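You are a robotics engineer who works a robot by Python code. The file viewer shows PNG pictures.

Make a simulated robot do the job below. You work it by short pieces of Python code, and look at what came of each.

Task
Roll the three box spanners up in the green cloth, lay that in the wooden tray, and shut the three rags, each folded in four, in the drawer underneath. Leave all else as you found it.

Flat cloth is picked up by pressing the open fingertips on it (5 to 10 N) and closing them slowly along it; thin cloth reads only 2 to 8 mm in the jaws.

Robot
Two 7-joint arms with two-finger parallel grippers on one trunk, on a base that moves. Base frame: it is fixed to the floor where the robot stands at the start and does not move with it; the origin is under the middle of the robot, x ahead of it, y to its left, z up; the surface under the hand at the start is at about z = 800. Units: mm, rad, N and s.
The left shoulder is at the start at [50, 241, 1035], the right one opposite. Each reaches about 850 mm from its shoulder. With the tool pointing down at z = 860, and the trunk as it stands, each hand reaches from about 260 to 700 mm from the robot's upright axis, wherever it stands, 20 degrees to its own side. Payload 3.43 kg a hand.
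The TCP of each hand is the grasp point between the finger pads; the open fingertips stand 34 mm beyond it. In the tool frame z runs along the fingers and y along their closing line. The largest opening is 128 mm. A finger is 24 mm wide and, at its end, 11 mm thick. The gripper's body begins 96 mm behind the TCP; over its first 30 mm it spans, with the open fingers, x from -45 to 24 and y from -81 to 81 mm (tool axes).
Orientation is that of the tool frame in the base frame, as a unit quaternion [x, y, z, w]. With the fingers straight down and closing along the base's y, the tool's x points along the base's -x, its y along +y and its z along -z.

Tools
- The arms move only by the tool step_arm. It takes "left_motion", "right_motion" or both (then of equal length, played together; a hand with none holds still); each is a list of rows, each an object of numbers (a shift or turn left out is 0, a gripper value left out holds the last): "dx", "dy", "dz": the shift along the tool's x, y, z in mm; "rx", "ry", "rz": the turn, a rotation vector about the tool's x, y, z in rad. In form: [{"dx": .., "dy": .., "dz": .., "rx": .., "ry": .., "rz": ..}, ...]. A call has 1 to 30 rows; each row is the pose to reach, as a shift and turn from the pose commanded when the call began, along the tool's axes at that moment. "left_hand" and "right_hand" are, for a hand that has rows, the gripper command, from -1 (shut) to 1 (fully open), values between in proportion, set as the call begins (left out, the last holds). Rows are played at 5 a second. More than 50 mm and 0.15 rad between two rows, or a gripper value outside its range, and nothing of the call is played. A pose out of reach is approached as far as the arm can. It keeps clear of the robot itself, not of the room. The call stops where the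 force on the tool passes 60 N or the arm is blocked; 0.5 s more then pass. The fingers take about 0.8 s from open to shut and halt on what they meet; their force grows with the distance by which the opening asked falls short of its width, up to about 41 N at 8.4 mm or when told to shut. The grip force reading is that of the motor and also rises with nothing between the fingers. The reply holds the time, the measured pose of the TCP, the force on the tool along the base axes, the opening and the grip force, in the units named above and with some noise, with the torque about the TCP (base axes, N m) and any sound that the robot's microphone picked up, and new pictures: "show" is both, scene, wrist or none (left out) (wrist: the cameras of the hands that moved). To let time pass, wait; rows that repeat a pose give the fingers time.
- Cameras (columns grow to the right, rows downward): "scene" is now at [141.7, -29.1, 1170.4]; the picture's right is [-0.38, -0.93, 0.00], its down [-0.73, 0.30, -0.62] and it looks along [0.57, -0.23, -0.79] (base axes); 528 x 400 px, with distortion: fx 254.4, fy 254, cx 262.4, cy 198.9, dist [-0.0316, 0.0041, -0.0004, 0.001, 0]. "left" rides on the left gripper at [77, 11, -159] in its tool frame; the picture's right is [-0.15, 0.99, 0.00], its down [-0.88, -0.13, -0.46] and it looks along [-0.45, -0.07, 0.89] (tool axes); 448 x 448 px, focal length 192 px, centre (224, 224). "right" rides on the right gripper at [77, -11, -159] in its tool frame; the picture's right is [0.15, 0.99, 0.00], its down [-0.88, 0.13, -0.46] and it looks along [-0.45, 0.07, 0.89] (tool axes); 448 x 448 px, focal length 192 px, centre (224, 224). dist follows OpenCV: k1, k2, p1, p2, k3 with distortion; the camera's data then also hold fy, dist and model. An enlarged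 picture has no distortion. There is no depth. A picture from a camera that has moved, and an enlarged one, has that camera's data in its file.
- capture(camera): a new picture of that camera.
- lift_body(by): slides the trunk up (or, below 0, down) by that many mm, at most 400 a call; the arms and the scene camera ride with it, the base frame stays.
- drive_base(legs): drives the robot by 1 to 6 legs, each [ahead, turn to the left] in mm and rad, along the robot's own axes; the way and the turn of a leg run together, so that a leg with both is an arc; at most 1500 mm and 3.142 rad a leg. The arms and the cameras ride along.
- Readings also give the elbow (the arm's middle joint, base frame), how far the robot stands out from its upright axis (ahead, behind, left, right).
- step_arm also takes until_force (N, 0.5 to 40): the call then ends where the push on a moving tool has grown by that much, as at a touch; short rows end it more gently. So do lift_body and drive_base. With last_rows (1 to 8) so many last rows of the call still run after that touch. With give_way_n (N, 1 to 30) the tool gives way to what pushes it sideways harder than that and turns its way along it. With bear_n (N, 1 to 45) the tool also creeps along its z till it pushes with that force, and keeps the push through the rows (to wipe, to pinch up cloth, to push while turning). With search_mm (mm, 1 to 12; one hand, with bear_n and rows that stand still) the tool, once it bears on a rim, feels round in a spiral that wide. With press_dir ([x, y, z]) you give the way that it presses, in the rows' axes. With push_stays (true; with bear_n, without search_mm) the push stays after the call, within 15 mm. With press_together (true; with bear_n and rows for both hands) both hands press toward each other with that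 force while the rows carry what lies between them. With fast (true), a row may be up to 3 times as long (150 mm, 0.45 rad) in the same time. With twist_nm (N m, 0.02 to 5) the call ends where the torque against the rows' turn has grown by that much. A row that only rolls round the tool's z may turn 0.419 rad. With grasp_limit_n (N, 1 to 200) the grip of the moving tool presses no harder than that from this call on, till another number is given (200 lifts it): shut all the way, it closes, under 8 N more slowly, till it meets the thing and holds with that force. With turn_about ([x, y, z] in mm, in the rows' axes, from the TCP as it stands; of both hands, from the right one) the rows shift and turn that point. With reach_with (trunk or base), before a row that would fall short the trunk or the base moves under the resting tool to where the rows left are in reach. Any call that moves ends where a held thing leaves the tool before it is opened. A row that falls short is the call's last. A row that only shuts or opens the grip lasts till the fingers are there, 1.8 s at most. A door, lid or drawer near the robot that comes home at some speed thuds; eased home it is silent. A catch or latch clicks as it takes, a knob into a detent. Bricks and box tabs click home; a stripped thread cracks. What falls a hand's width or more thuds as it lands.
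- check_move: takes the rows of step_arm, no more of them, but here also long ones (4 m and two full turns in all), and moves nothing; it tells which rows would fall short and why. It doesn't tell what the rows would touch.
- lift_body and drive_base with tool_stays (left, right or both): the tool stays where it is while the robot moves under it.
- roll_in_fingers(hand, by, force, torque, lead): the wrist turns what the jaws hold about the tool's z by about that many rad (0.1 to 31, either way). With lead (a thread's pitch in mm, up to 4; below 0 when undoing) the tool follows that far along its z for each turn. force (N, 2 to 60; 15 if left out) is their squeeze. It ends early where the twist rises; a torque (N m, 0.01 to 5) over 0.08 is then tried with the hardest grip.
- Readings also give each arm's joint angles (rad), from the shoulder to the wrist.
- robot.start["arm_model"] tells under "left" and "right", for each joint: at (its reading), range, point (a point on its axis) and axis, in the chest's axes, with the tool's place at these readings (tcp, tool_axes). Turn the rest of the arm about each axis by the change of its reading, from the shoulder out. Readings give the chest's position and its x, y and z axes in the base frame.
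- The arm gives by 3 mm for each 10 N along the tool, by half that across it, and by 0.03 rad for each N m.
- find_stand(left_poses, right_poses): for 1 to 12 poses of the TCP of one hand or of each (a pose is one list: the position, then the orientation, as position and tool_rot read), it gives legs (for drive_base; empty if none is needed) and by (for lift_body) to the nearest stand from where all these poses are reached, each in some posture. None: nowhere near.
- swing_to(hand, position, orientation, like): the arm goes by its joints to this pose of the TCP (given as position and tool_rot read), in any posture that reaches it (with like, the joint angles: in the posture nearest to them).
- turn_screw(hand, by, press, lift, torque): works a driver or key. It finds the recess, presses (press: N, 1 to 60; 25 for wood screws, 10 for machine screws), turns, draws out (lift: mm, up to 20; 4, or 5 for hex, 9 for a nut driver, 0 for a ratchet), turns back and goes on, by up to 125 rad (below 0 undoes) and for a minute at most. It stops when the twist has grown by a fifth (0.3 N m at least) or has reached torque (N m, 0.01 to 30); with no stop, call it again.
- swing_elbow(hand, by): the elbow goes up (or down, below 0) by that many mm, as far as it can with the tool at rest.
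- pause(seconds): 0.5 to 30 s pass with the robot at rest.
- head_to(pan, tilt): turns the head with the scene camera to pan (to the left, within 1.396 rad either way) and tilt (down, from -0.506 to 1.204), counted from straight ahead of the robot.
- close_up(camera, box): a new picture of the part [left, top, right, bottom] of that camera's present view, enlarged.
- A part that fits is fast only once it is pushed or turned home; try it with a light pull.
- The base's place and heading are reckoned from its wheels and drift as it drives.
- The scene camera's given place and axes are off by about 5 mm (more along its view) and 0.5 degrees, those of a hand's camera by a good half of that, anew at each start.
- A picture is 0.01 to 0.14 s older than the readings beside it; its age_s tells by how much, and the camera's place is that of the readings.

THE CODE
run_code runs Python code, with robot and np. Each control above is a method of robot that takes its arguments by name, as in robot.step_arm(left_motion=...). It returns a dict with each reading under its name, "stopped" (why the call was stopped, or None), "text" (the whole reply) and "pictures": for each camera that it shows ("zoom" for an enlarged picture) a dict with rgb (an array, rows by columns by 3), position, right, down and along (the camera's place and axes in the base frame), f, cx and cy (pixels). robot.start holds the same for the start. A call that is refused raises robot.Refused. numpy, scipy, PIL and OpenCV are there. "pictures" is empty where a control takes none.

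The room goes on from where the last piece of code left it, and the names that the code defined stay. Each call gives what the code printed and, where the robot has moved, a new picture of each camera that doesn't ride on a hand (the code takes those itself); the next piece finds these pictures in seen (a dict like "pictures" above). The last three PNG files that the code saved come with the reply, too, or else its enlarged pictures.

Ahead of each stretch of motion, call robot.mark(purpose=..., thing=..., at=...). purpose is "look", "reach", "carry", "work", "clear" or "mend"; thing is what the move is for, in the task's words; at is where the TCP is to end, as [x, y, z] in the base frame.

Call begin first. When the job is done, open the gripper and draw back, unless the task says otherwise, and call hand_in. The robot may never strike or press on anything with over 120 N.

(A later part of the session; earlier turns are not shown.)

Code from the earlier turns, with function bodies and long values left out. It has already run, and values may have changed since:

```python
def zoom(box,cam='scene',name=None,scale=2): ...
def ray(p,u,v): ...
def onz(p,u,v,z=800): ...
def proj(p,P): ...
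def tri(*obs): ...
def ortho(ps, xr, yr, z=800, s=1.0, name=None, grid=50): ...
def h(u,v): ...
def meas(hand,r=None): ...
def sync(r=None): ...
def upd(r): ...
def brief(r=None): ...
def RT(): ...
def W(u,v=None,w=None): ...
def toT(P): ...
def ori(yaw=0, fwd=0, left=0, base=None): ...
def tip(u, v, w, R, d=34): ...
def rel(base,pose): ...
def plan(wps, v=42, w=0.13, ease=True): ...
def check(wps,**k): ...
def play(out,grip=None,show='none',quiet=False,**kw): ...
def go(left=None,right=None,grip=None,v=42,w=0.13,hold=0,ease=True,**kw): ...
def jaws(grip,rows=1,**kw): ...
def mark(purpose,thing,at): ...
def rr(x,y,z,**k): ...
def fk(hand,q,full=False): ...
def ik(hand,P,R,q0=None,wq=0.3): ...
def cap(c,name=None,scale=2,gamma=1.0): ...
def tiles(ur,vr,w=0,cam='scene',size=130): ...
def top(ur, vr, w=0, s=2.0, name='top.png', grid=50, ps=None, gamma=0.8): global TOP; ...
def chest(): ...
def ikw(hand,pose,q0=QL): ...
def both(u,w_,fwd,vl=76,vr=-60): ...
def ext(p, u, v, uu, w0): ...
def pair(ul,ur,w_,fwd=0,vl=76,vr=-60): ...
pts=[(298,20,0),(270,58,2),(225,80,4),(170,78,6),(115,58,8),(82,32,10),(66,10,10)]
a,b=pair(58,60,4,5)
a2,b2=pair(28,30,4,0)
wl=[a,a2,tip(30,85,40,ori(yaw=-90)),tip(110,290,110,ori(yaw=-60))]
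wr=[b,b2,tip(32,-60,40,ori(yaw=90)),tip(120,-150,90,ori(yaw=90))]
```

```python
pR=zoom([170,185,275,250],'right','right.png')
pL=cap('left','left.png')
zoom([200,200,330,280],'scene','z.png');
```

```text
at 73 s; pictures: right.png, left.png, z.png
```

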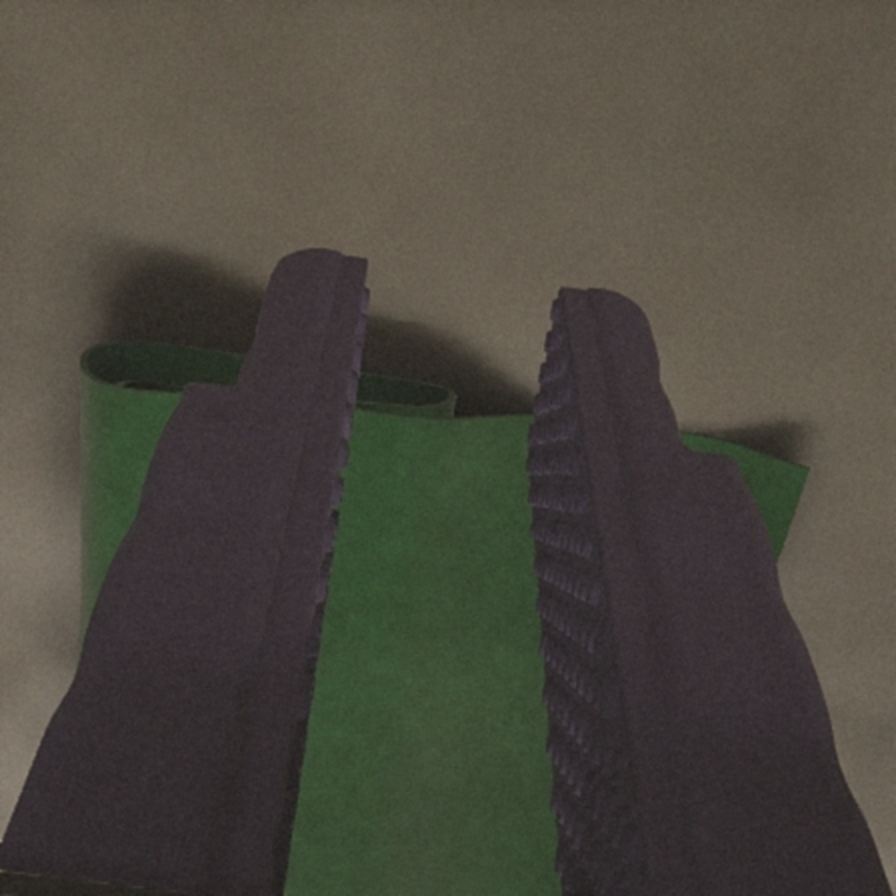

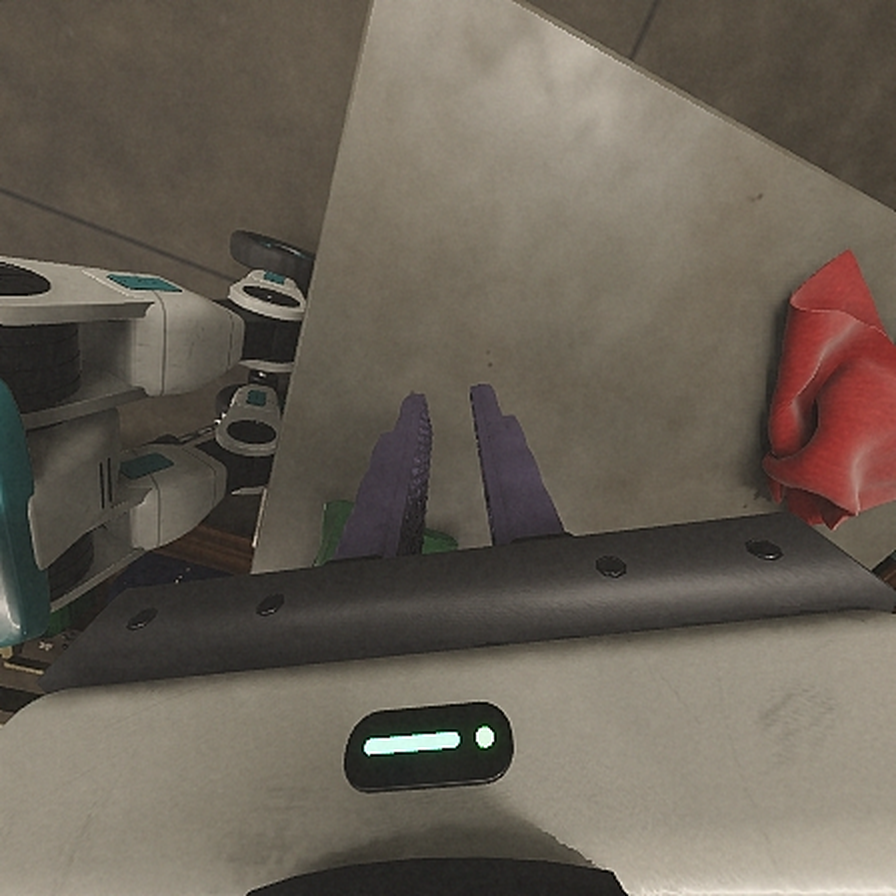

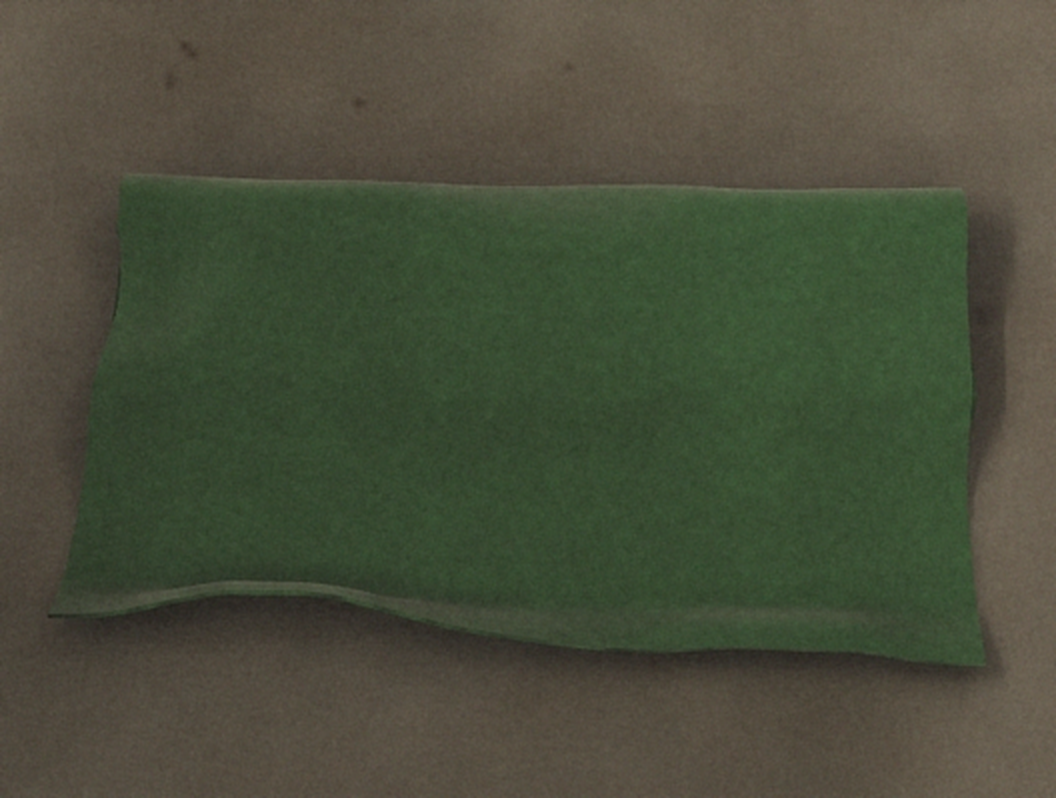

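```python
g=tip(146,8,4,ori(yaw=90))
mark('reach','rolled green cloth',g[0])
r=go(right=[tip(142,-30,62,ori(yaw=90)),tip(146,8,36,ori(yaw=90)),g],grip={'right':90},v=[42,30,16])
r=jaws({'right':0},grasp_limit_n=15)
pR=zoom([108,60,358,310],'right','right.png')
_=top((0,230),(-140,150),w=12,s=3.5,name='a.png',grid=10)
```

```text
t 74.6 stopped None
  left T [109.2 290.4 144.6] F [-0.2, 0.1, 0.0] open 22.1 gf 0.1 J [1.63, 1.17, -1.68, 2.19, 1.56, -1.51, -0.05]
  right T [145.7   7.6  37.6] F [-0.8, 0.2, 0.3] open 90.4 gf 0.2 J [1.47, 0.24, -1.84, 1.71, 1.43, -1.29, -0.04]
t 79.1 stopped None
  left T [109.3 290.4 144.5] F [-0.1, 0.2, -0.1] open 22.1 gf 0.0 J [1.63, 1.17, -1.68, 2.19, 1.56, -1.51, -0.05]
  right T [146.1   7.4  38.3] F [-0.9, 1.4, -1.6] open 52.7 gf 12.3 J [1.47, 0.24, -1.84, 1.71, 1.43, -1.29, -0.04]
at 79 s; pictures: scene, right.png, a.png
```

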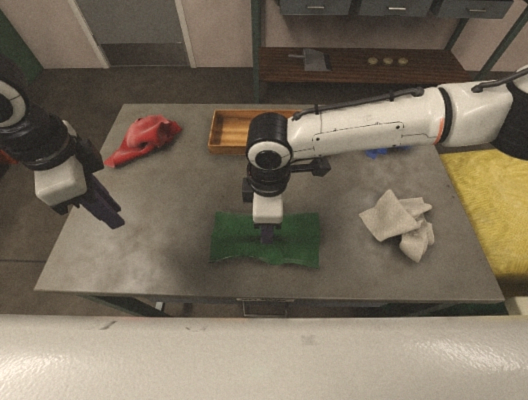

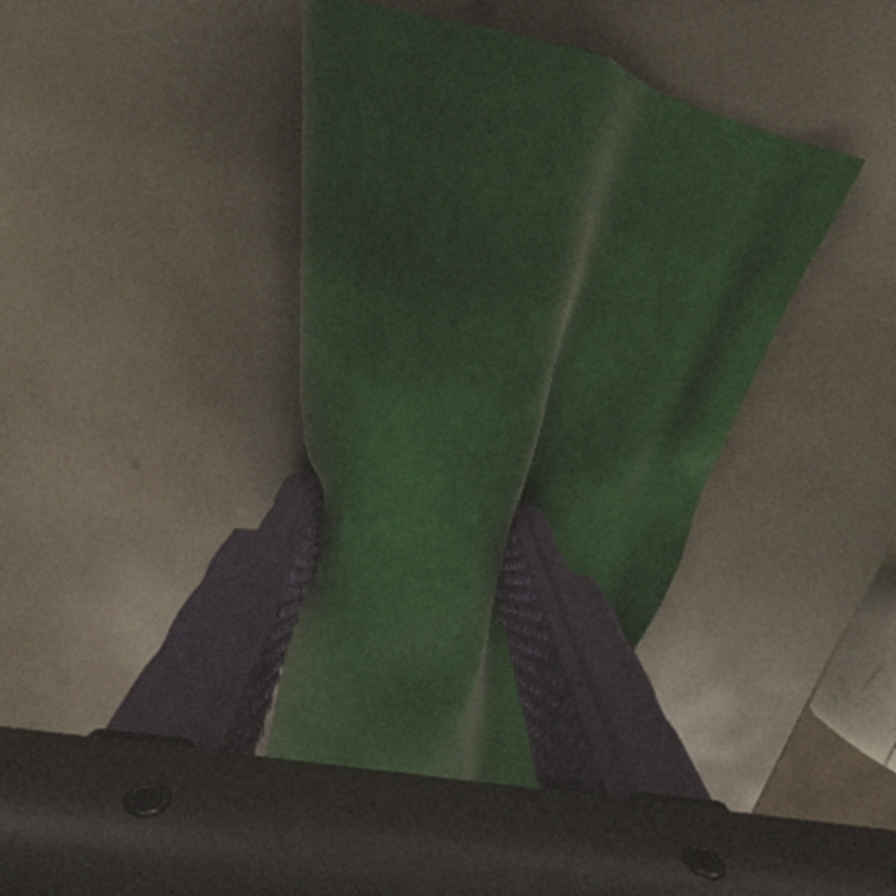

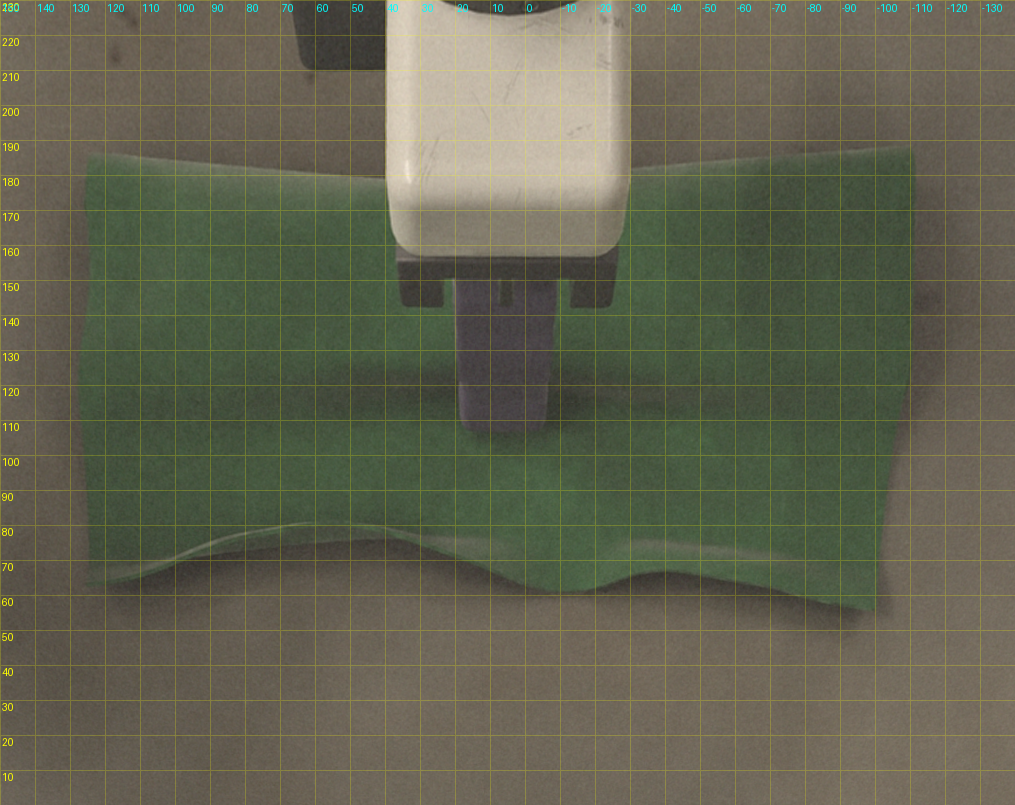

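```python
p1=tip(160,4,75,ori(yaw=88))
turn=[tip(200,-10,92,ori(yaw=20)),tip(240,-18,95,ori(yaw=-50,fwd=3)),tip(300,-20,90,ori(yaw=-90,fwd=8)),tip(385,-22,72,ori(yaw=-90,fwd=15))]
fin=[tip(425,-24,48,ori(yaw=-90,fwd=18)),tip(452,-25,18,ori(yaw=-90,fwd=20))]
print(check({'right':[p1]+turn+fin}))
mark('carry','rolled green cloth',fin[-1][0])
r=go(right=p1,v=20)
pR=cap('right','right.png'); pL=cap('left','left.png')
zoom([190,160,340,280],'scene','z.png');
```

```text
every row is in reach
t 81.8 stopped None
  left T [109.3 290.4 144.5] F [-0.3, 1.1, 0.8] open 22.1 gf 0.0 J [1.62, 1.17, -1.69, 2.19, 1.55, -1.51, -0.05]
  right T [160.5   2.8 109.4] F [-0.9, 1.3, -2.8] open 52.4 gf 12.1 J [1.59, 0.27, -1.75, 1.73, 1.56, -1.4, -0.05]
at 82 s; pictures: scene, right.png, left.png, z.png
```

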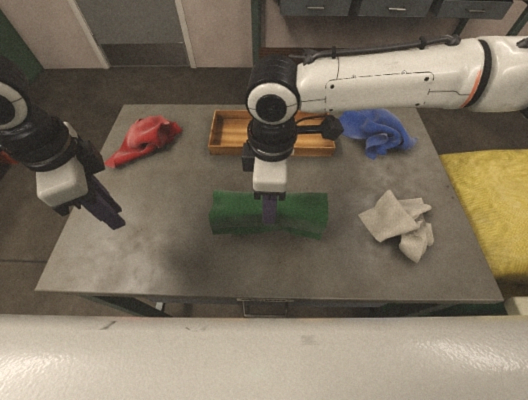

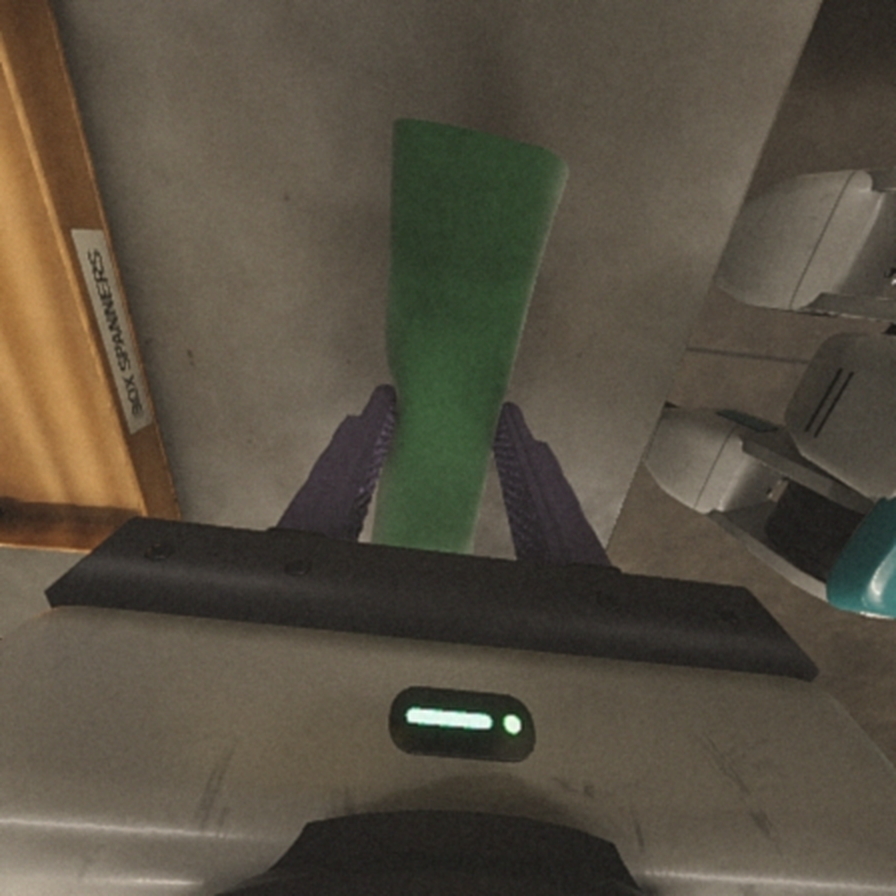

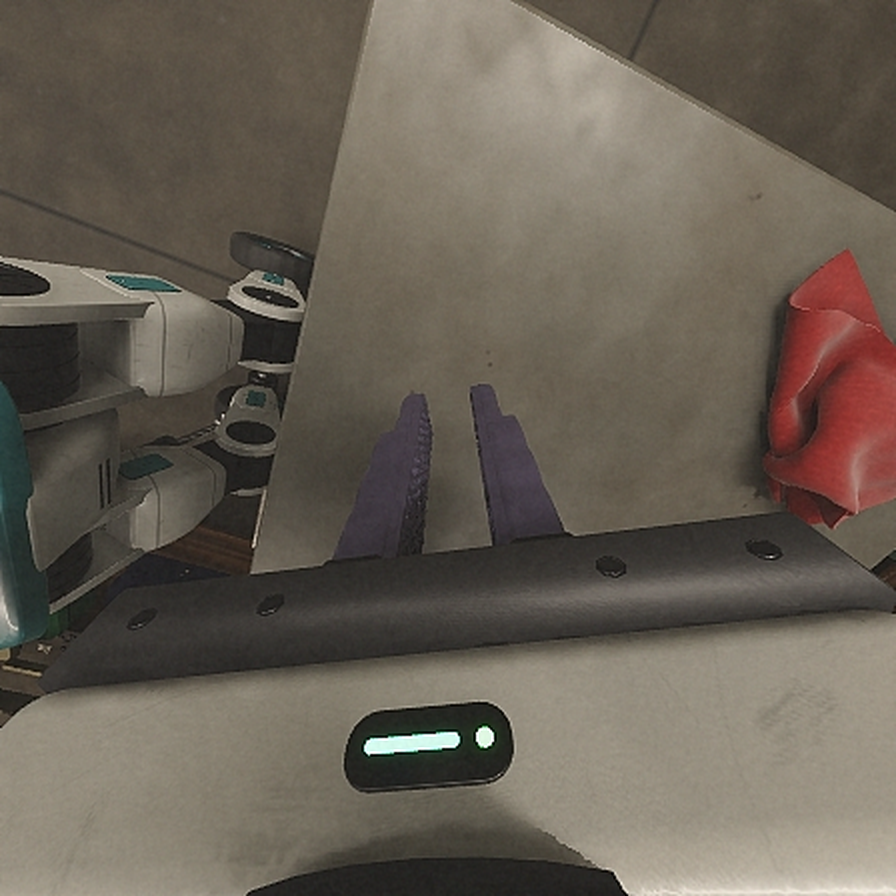

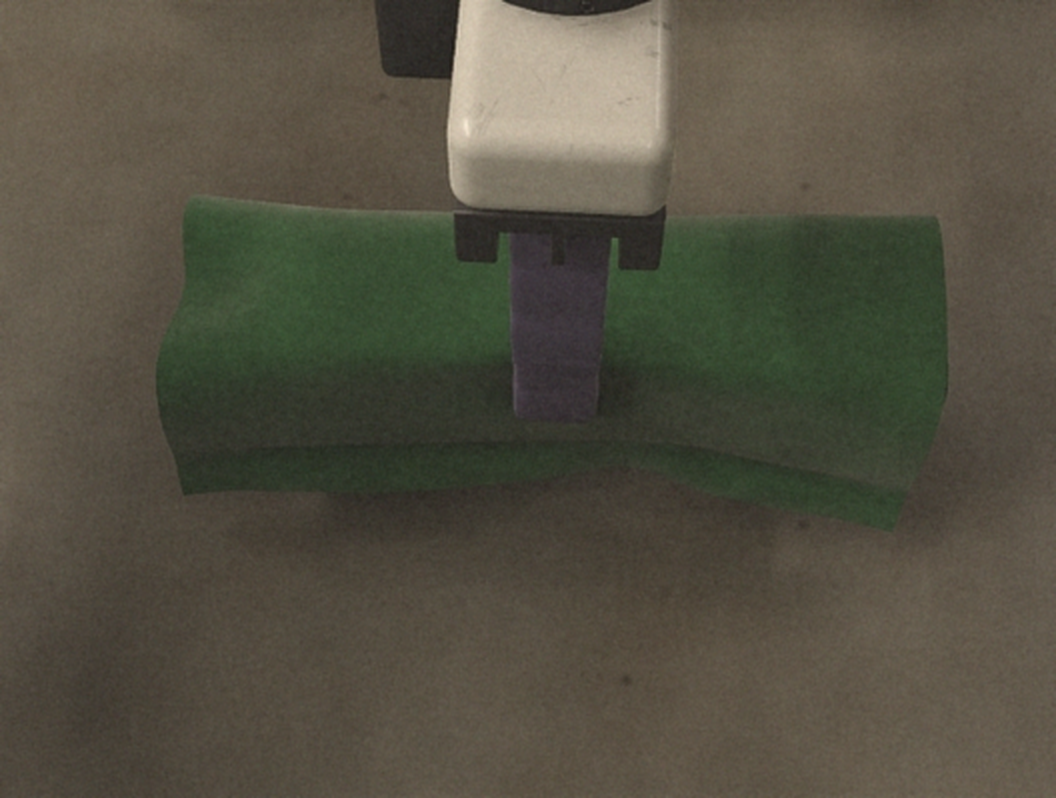

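```python
for f in (10,13,16,19):
    q,e,ea,el=ikw('right',tip(448,-28,18,ori(yaw=-90,fwd=f)),np.array([1.2,0,-1.4,.8,.8,-1.1,2.4])); print(f,np.round(q,2).tolist(),round(e,1))
turn=[tip(200,-10,88,ori(yaw=20)),tip(240,-18,88,ori(yaw=-50,fwd=3)),tip(300,-22,72,ori(yaw=-90,fwd=7))]
mark('carry','rolled green cloth',tip(448,-28,18,ori(yaw=-90,fwd=17))[0])
r=go(right=turn,w=0.14)
pR=cap('right','right.png')
```

```text
10 [1.36, -0.24, -1.37, 0.13, 1.23, -1.18, 1.99] 11.7
13 [1.36, -0.25, -1.35, 0.13, 1.17, -1.16, 2.0] 6.2
16 [1.34, -0.25, -1.22, 0.15, 1.02, -1.15, 2.02] 0.6
19 [1.28, -0.09, -1.26, 0.5, 0.94, -1.2, 2.21] 0.0
!! off right 124.1 2.705
t: 83.4
left_position: [591.7, 84.2, 944.5]
left_tool_rot: [0.543, 0.84, 0.0, -0.002]
left_contact_force: [-0.4, 1.0, 0.8]
left_moment: [-0.11, -0.13, 0.09]
left_opening: 22.1
left_gripper_force: 0.1
left_joint angles: [1.623, 1.168, -1.688, 2.189, 1.55, -1.506, -0.049]
left_elbow: [439.0, 341.0, 1201.0]
right_position: [625.9, -214.2, 915.5]
right_tool_rot: [-0.493, 0.87, 0.0, 0.001]
right_contact_force: [-2.1, 1.1, -0.3]
right_moment: [-0.26, -0.51, -0.12]
right_opening: 37.4
right_gripper_force: 0.1
right_joint angles: [1.587, 0.286, -1.73, 1.698, 1.564, -1.415, 0.3]
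right_elbow: [536.0, -498.0, 1198.0]
right joints allow a turn about the tool's z of: [2.618, -3.142]
trunk travel left (down, up): [-367.0, 34.0]
robot x, y, heading: [205.4, -161.5, -0.084]
stands out: [490.0, 280.0, 580.0, 370.0]
chest position: [208.4, -160.6, 1196.2]
chest axes: [[0.9968, -0.0797, 0.0], [0.0797, 0.9968, 0.0001], [-0.0001, -0.0001, 1.0]]
head pan, tilt: [0.0, 1.002]
stopped in row 4 (right hand): the held thing left the tool; the commanded pose is now the measured one
t 83.4 stopped stopped in row 4 (right hand): the held thing left the tool; the commanded pose is now the measured one
  left T [109.1 290.4 144.5] F [-0.4, 1.0, 0.8] open 22.1 gf 0.1 J [1.62, 1.17, -1.69, 2.19, 1.55, -1.51, -0.05]
  right T [173.6  -3.  115.5] F [-2.1, 1.1, -0.3] open 37.4 gf 0.1 J [1.59, 0.29, -1.73, 1.7, 1.56, -1.42, 0.3]
at 83 s; pictures: scene, right.png
```

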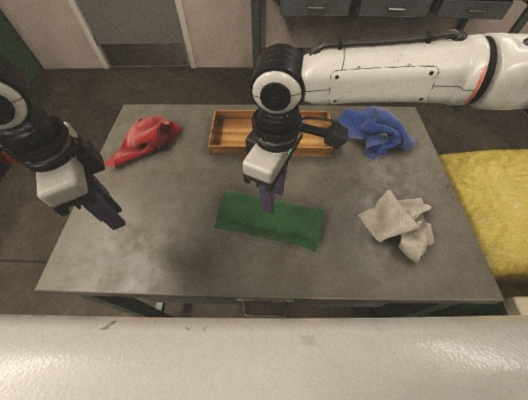

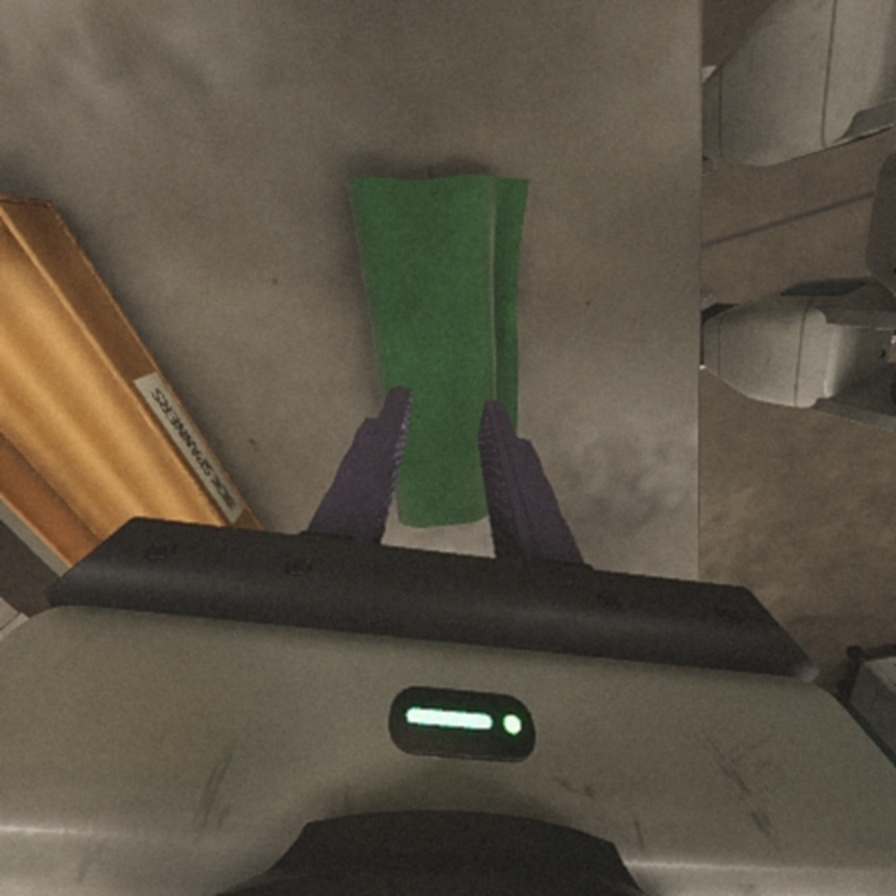

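```python
pR=zoom([160,70,280,190],'right','right.png'); pL=cap('left')
_=top((50,300),(-160,150),w=12,s=3.3,name='a.png',grid=10)
zoom([205,175,340,262],'scene','z.png');
```

```text
at 85 s; pictures: right.png, a.png, z.png
```

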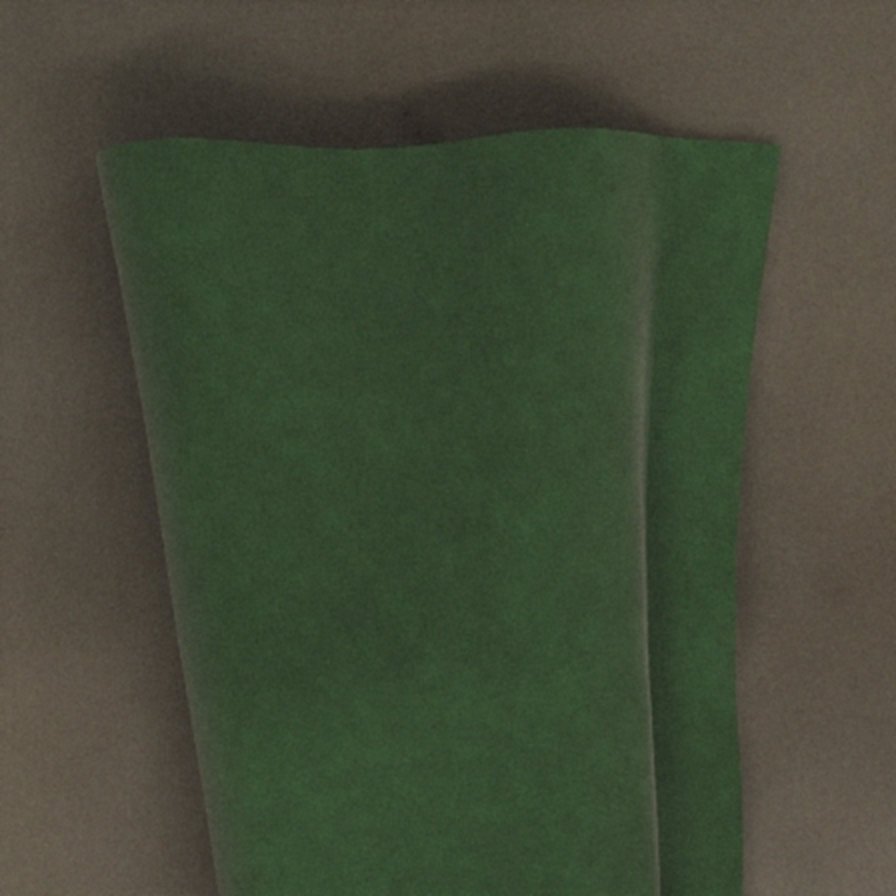

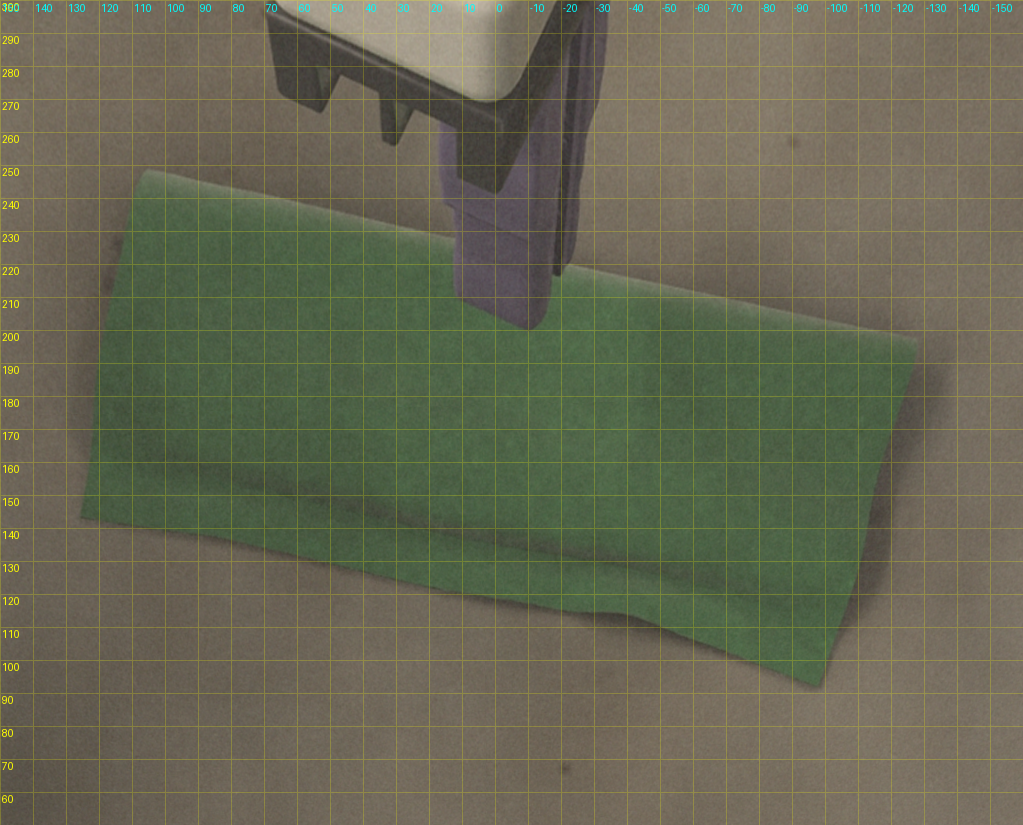

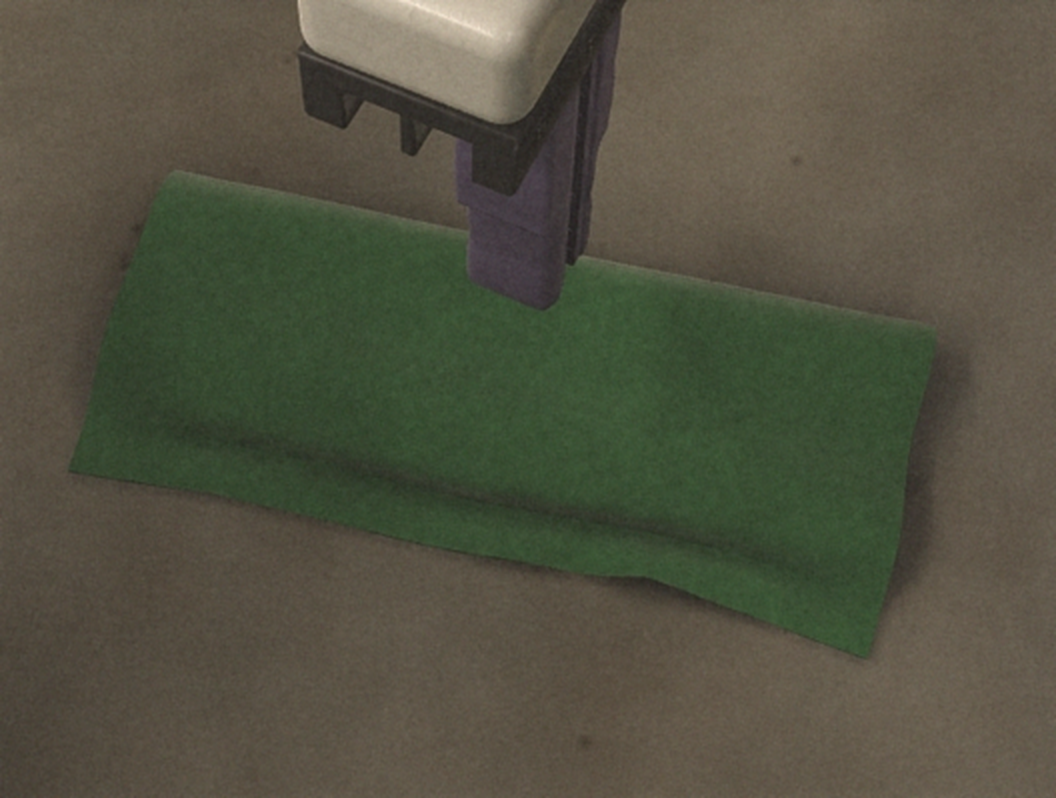

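```python
Y=ori(yaw=77.7)
mark('mend','rolled green cloth',tip(125,11.5,0,Y)[0])
r=go(right=[tip(128,10,35,Y),tip(124.5,11.5,8,Y)],grip={'right':0},v=[35,20],grasp_limit_n=200,quiet=True)
r=go(right=tip(124.5,11.5,-0.3,Y),v=4,hold=1)
mark('mend','rolled green cloth',tip(76,22,0,Y)[0])
r=go(right=tip(76,22,-0.1,Y),v=7)
pR=zoom([108,60,358,310],'right','right.png')
_=top((20,270),(-160,150),w=12,s=3.3,name='a.png',grid=10)
```

```text
t 87.9 stopped None
  left T [109.  290.3 144.7] F [-0.2, 1.1, 0.8] open 22.1 gf 0.0 J [1.62, 1.17, -1.69, 2.19, 1.55, -1.51, -0.05]
  right T [124.7  11.6  35.5] F [-2.0, 1.6, 7.0] open 0.0 gf 31.6 J [1.44, 0.23, -1.84, 1.77, 1.38, -1.31, 0.25]
t 90.0 stopped None
  left T [109.  290.4 144.6] F [0.0, 0.7, 1.0] open 22.1 gf 0.1 J [1.63, 1.17, -1.69, 2.19, 1.56, -1.51, -0.05]
  right T [77.4 22.1 35.5] F [2.2, 0.2, 3.1] open 0.0 gf 32.2 J [1.45, 0.19, -1.86, 1.89, 1.34, -1.32, 0.42]
at 90 s; pictures: scene, right.png, a.png
```

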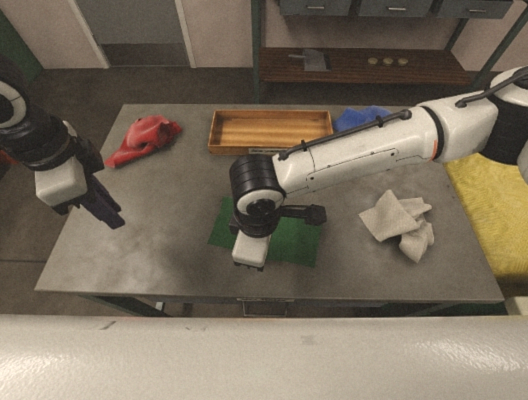

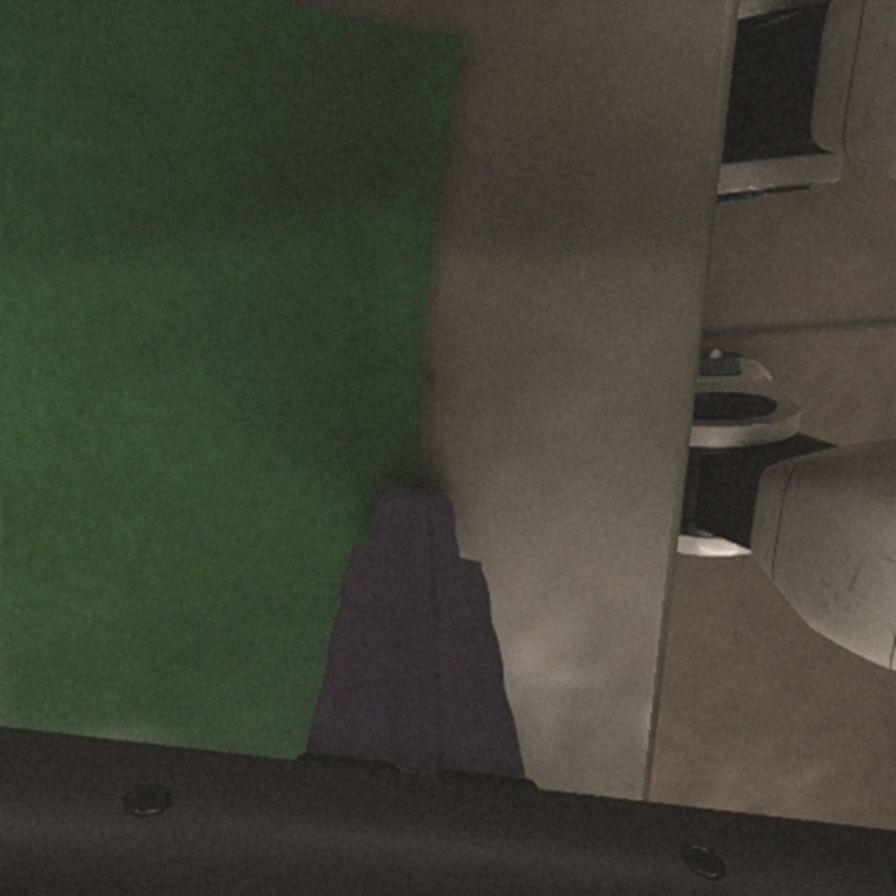

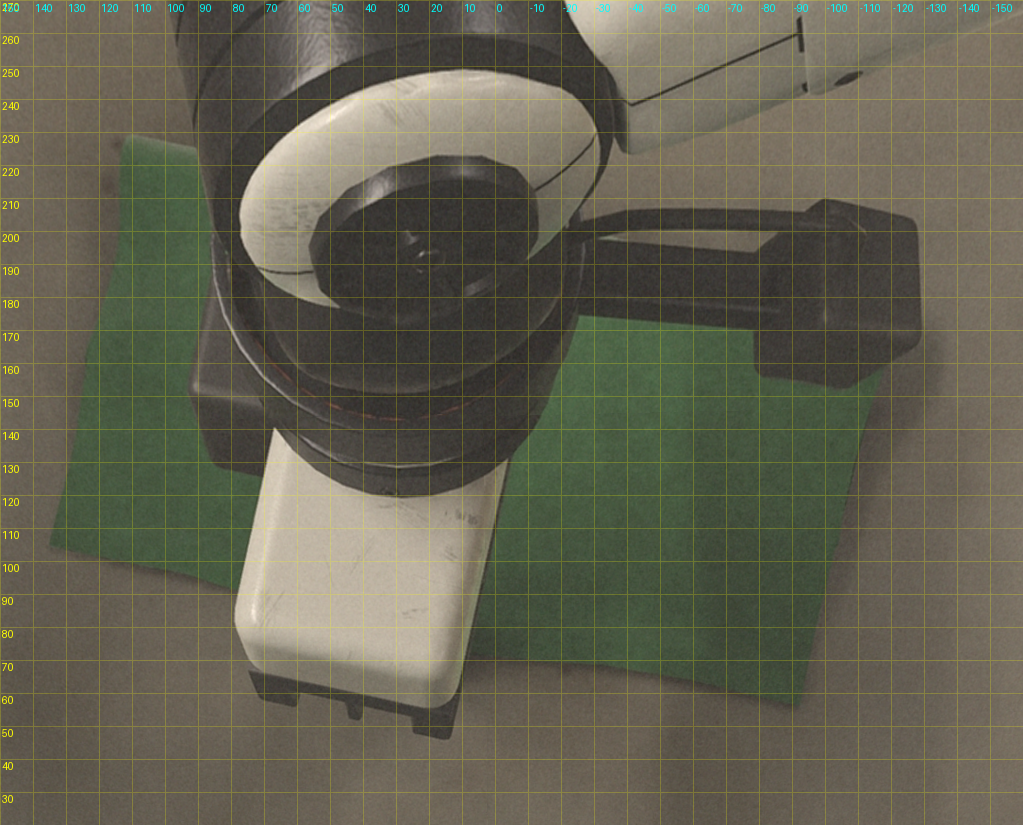

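```python
pR0=cap('right')
r=go(right=tip(55,26.5,-0.5,Y),v=7)
pR=cap('right','right.png')
_=top((20,270),(-160,150),w=12,s=3.3,name='a.png',grid=10)
_=top((20,270),(-160,150),w=12,s=3.3,name='b.png',grid=10,ps=pR,gamma=0.6)
```

```text
t 91.5 stopped None
  left T [109.  290.4 144.6] F [0.0, 0.8, 1.1] open 22.1 gf 0.1 J [1.63, 1.17, -1.69, 2.19, 1.56, -1.51, -0.05]
  right T [56.4 26.8 35.5] F [2.2, -0.5, 4.4] open 0.0 gf 31.5 J [1.44, 0.17, -1.86, 1.94, 1.32, -1.33, 0.49]
at 91 s; pictures: scene, right.png, a.png, b.png
```

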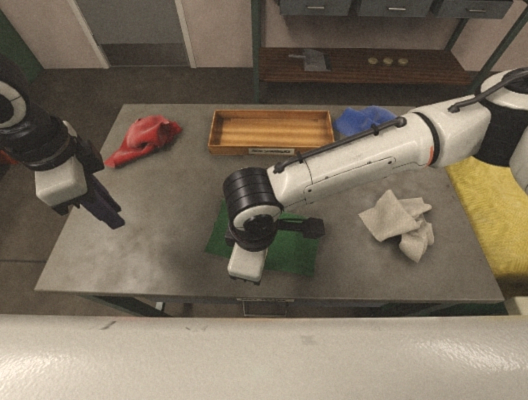

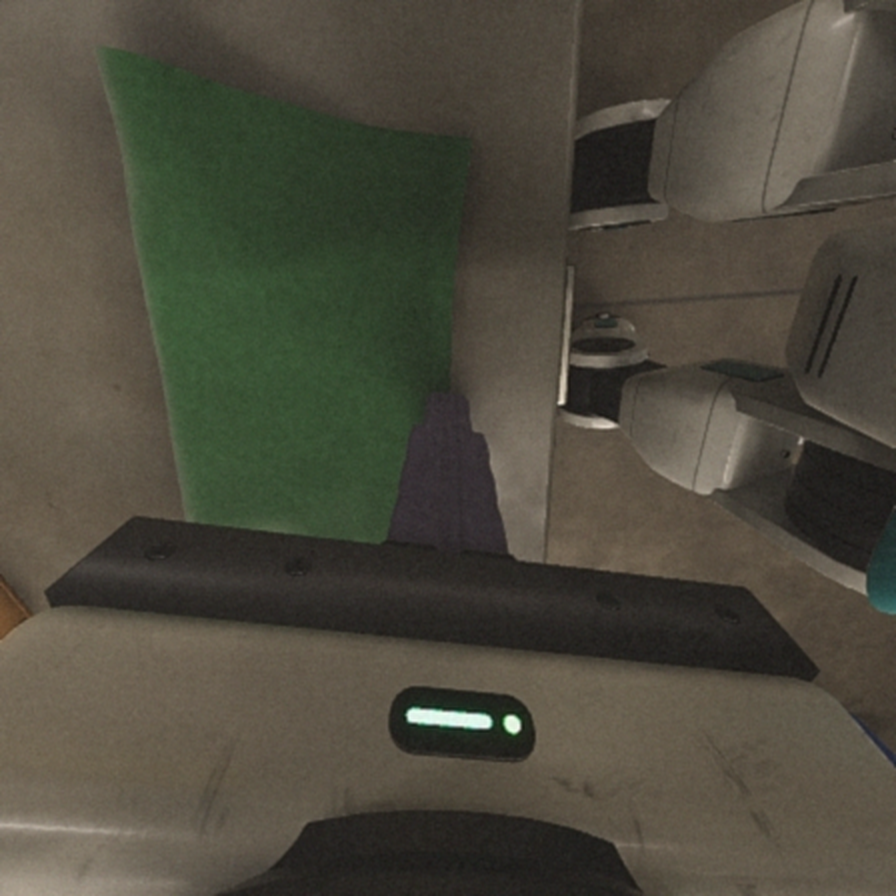

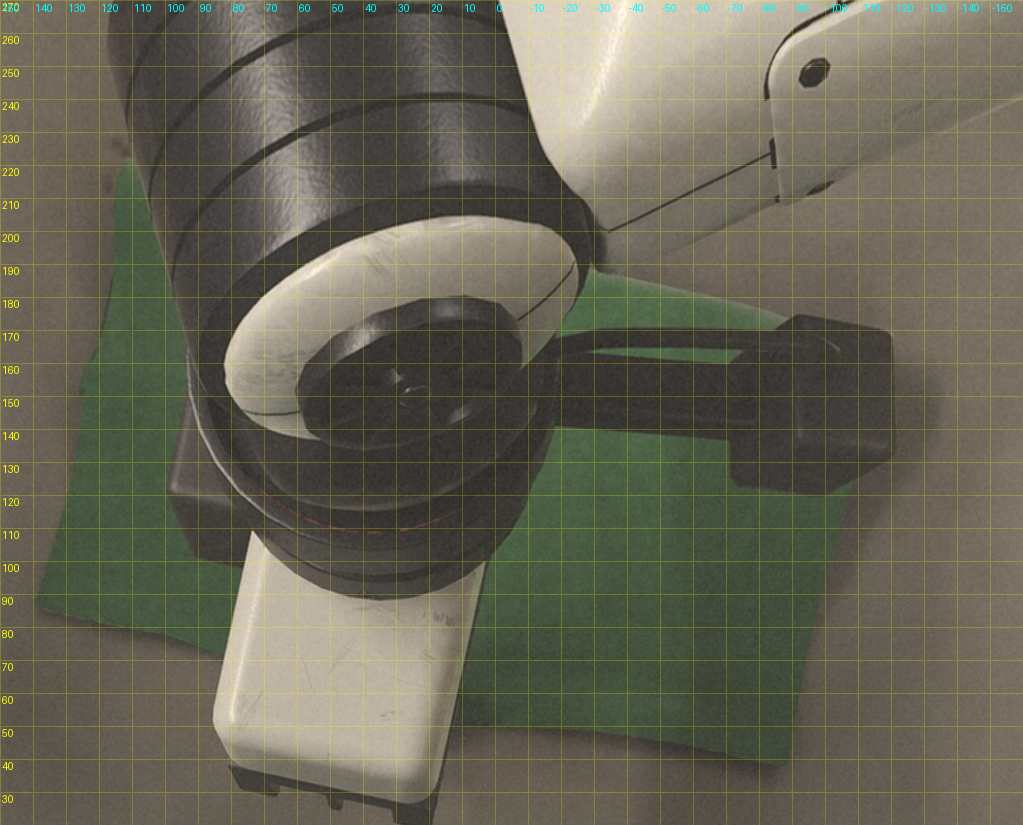

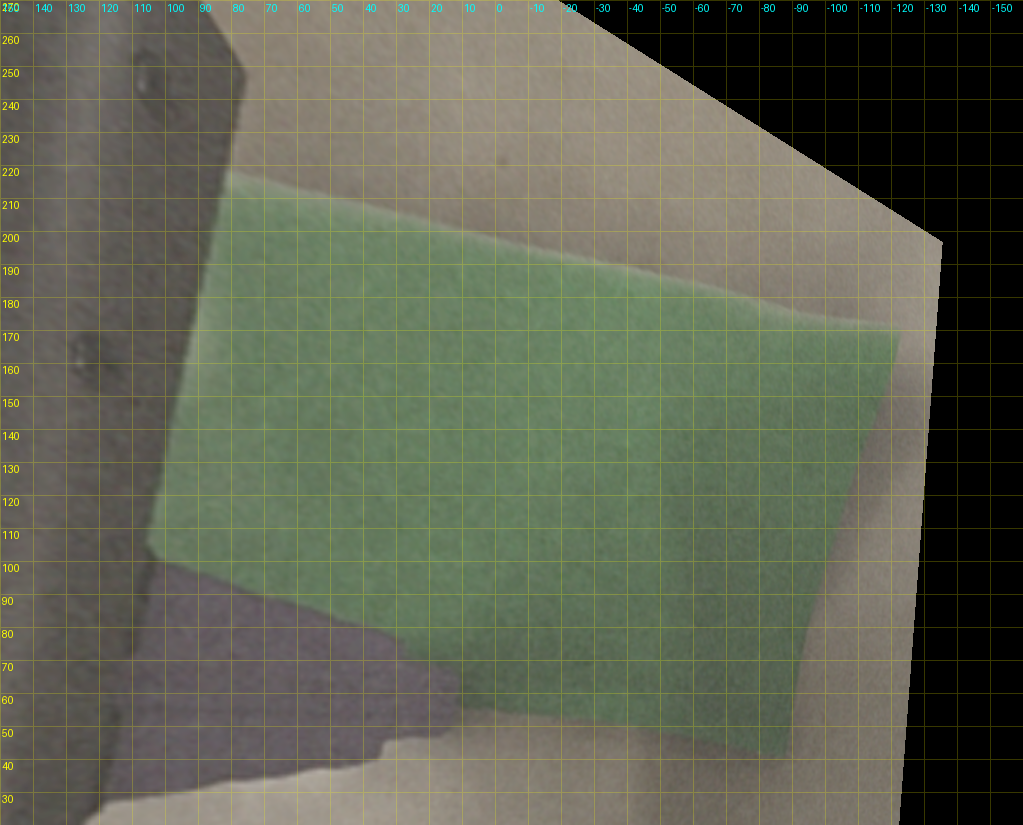

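```python
Y=ori(yaw=77.6)
mark('mend','rolled green cloth',tip(165.5,2,3,Y)[0])
r=go(right=[tip(58,26,25,Y),tip(120,10,48,Y),tip(165.5,2,42,Y)],v=[25,40,35],quiet=True)
r=jaws({'right':92},quiet=True)
pR=cap('right','right.png')
_=top((20,270),(-160,150),w=12,s=3.3,name='a.png',grid=10)
```

```text
at 94 s; pictures: scene, right.png, a.png
```

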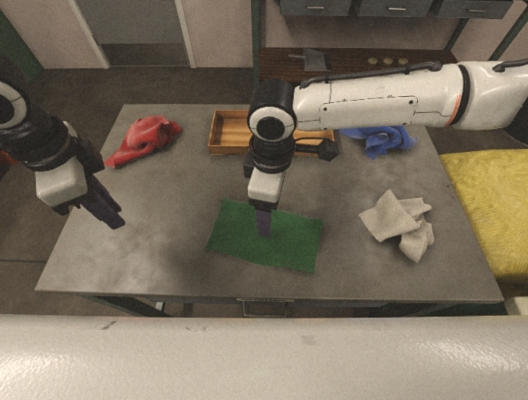

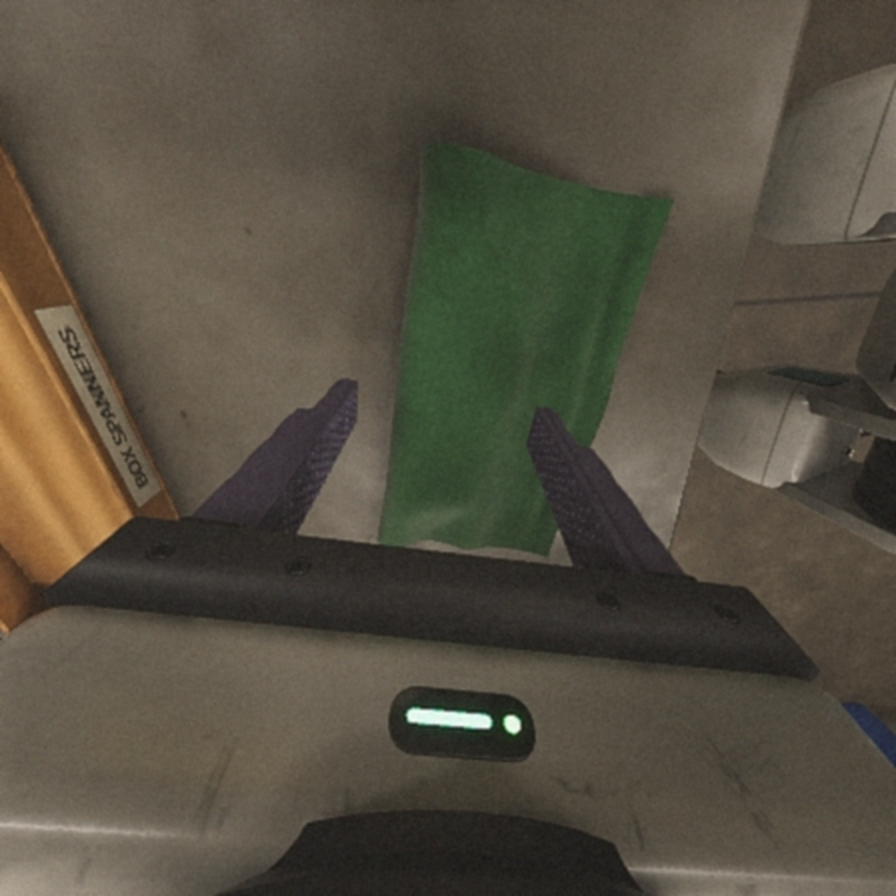

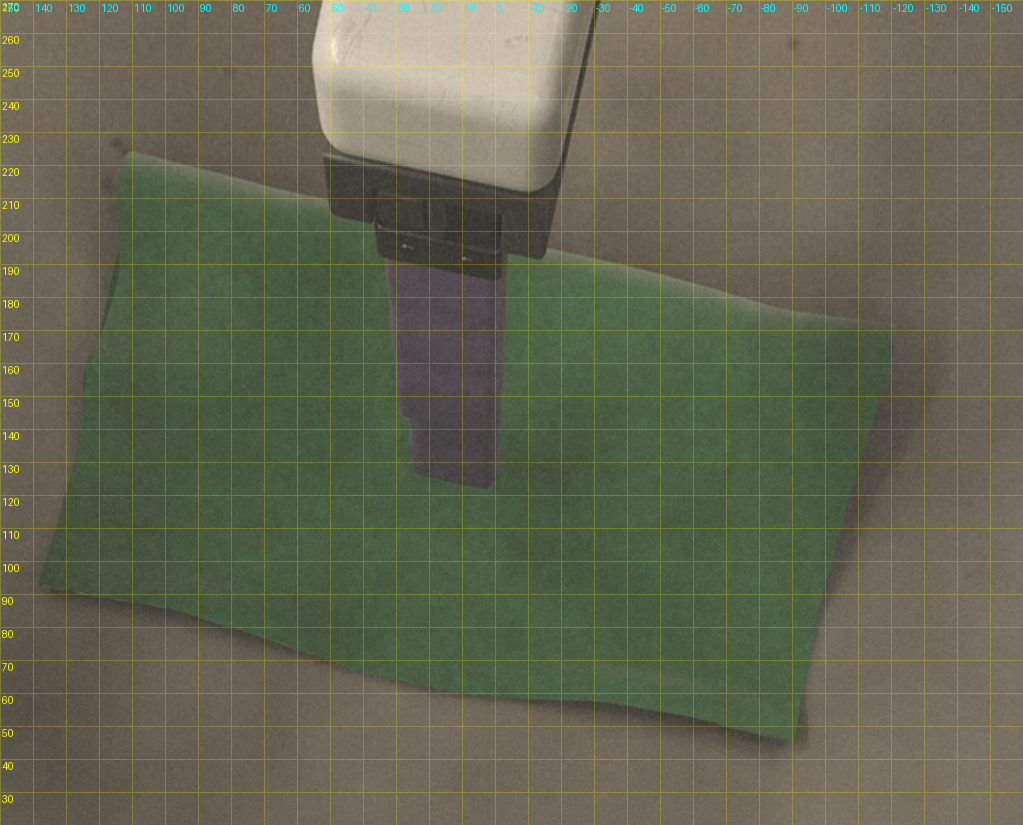

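```python
mark('mend','rolled green cloth',tip(165,2,2.8,Y)[0])
r=go(right=tip(165,2,2.6,Y),v=14)
r=jaws({'right':0},rows=4)
pR=zoom([108,60,358,310],'right','right.png')
```

```text
t 95.5 stopped None
  left T [109.2 290.4 144.6] F [-0.2, 0.8, 0.0] open 22.1 gf 0.0 J [1.63, 1.17, -1.69, 2.19, 1.55, -1.51, -0.05]
  right T [164.9   1.8  37. ] F [0.4, 1.2, 1.1] open 92.5 gf 0.1 J [1.45, 0.25, -1.81, 1.65, 1.42, -1.31, 0.1]
t 98.0 stopped None
  left T [109.2 290.4 144.6] F [-0.5, 0.8, -0.1] open 22.1 gf 0.0 J [1.63, 1.17, -1.69, 2.19, 1.55, -1.51, -0.05]
  right T [165.    1.7  36.9] F [-0.1, 1.5, 0.5] open 35.4 gf 38.4 J [1.44, 0.25, -1.81, 1.65, 1.42, -1.31, 0.1]
at 98 s; pictures: scene, right.png
```

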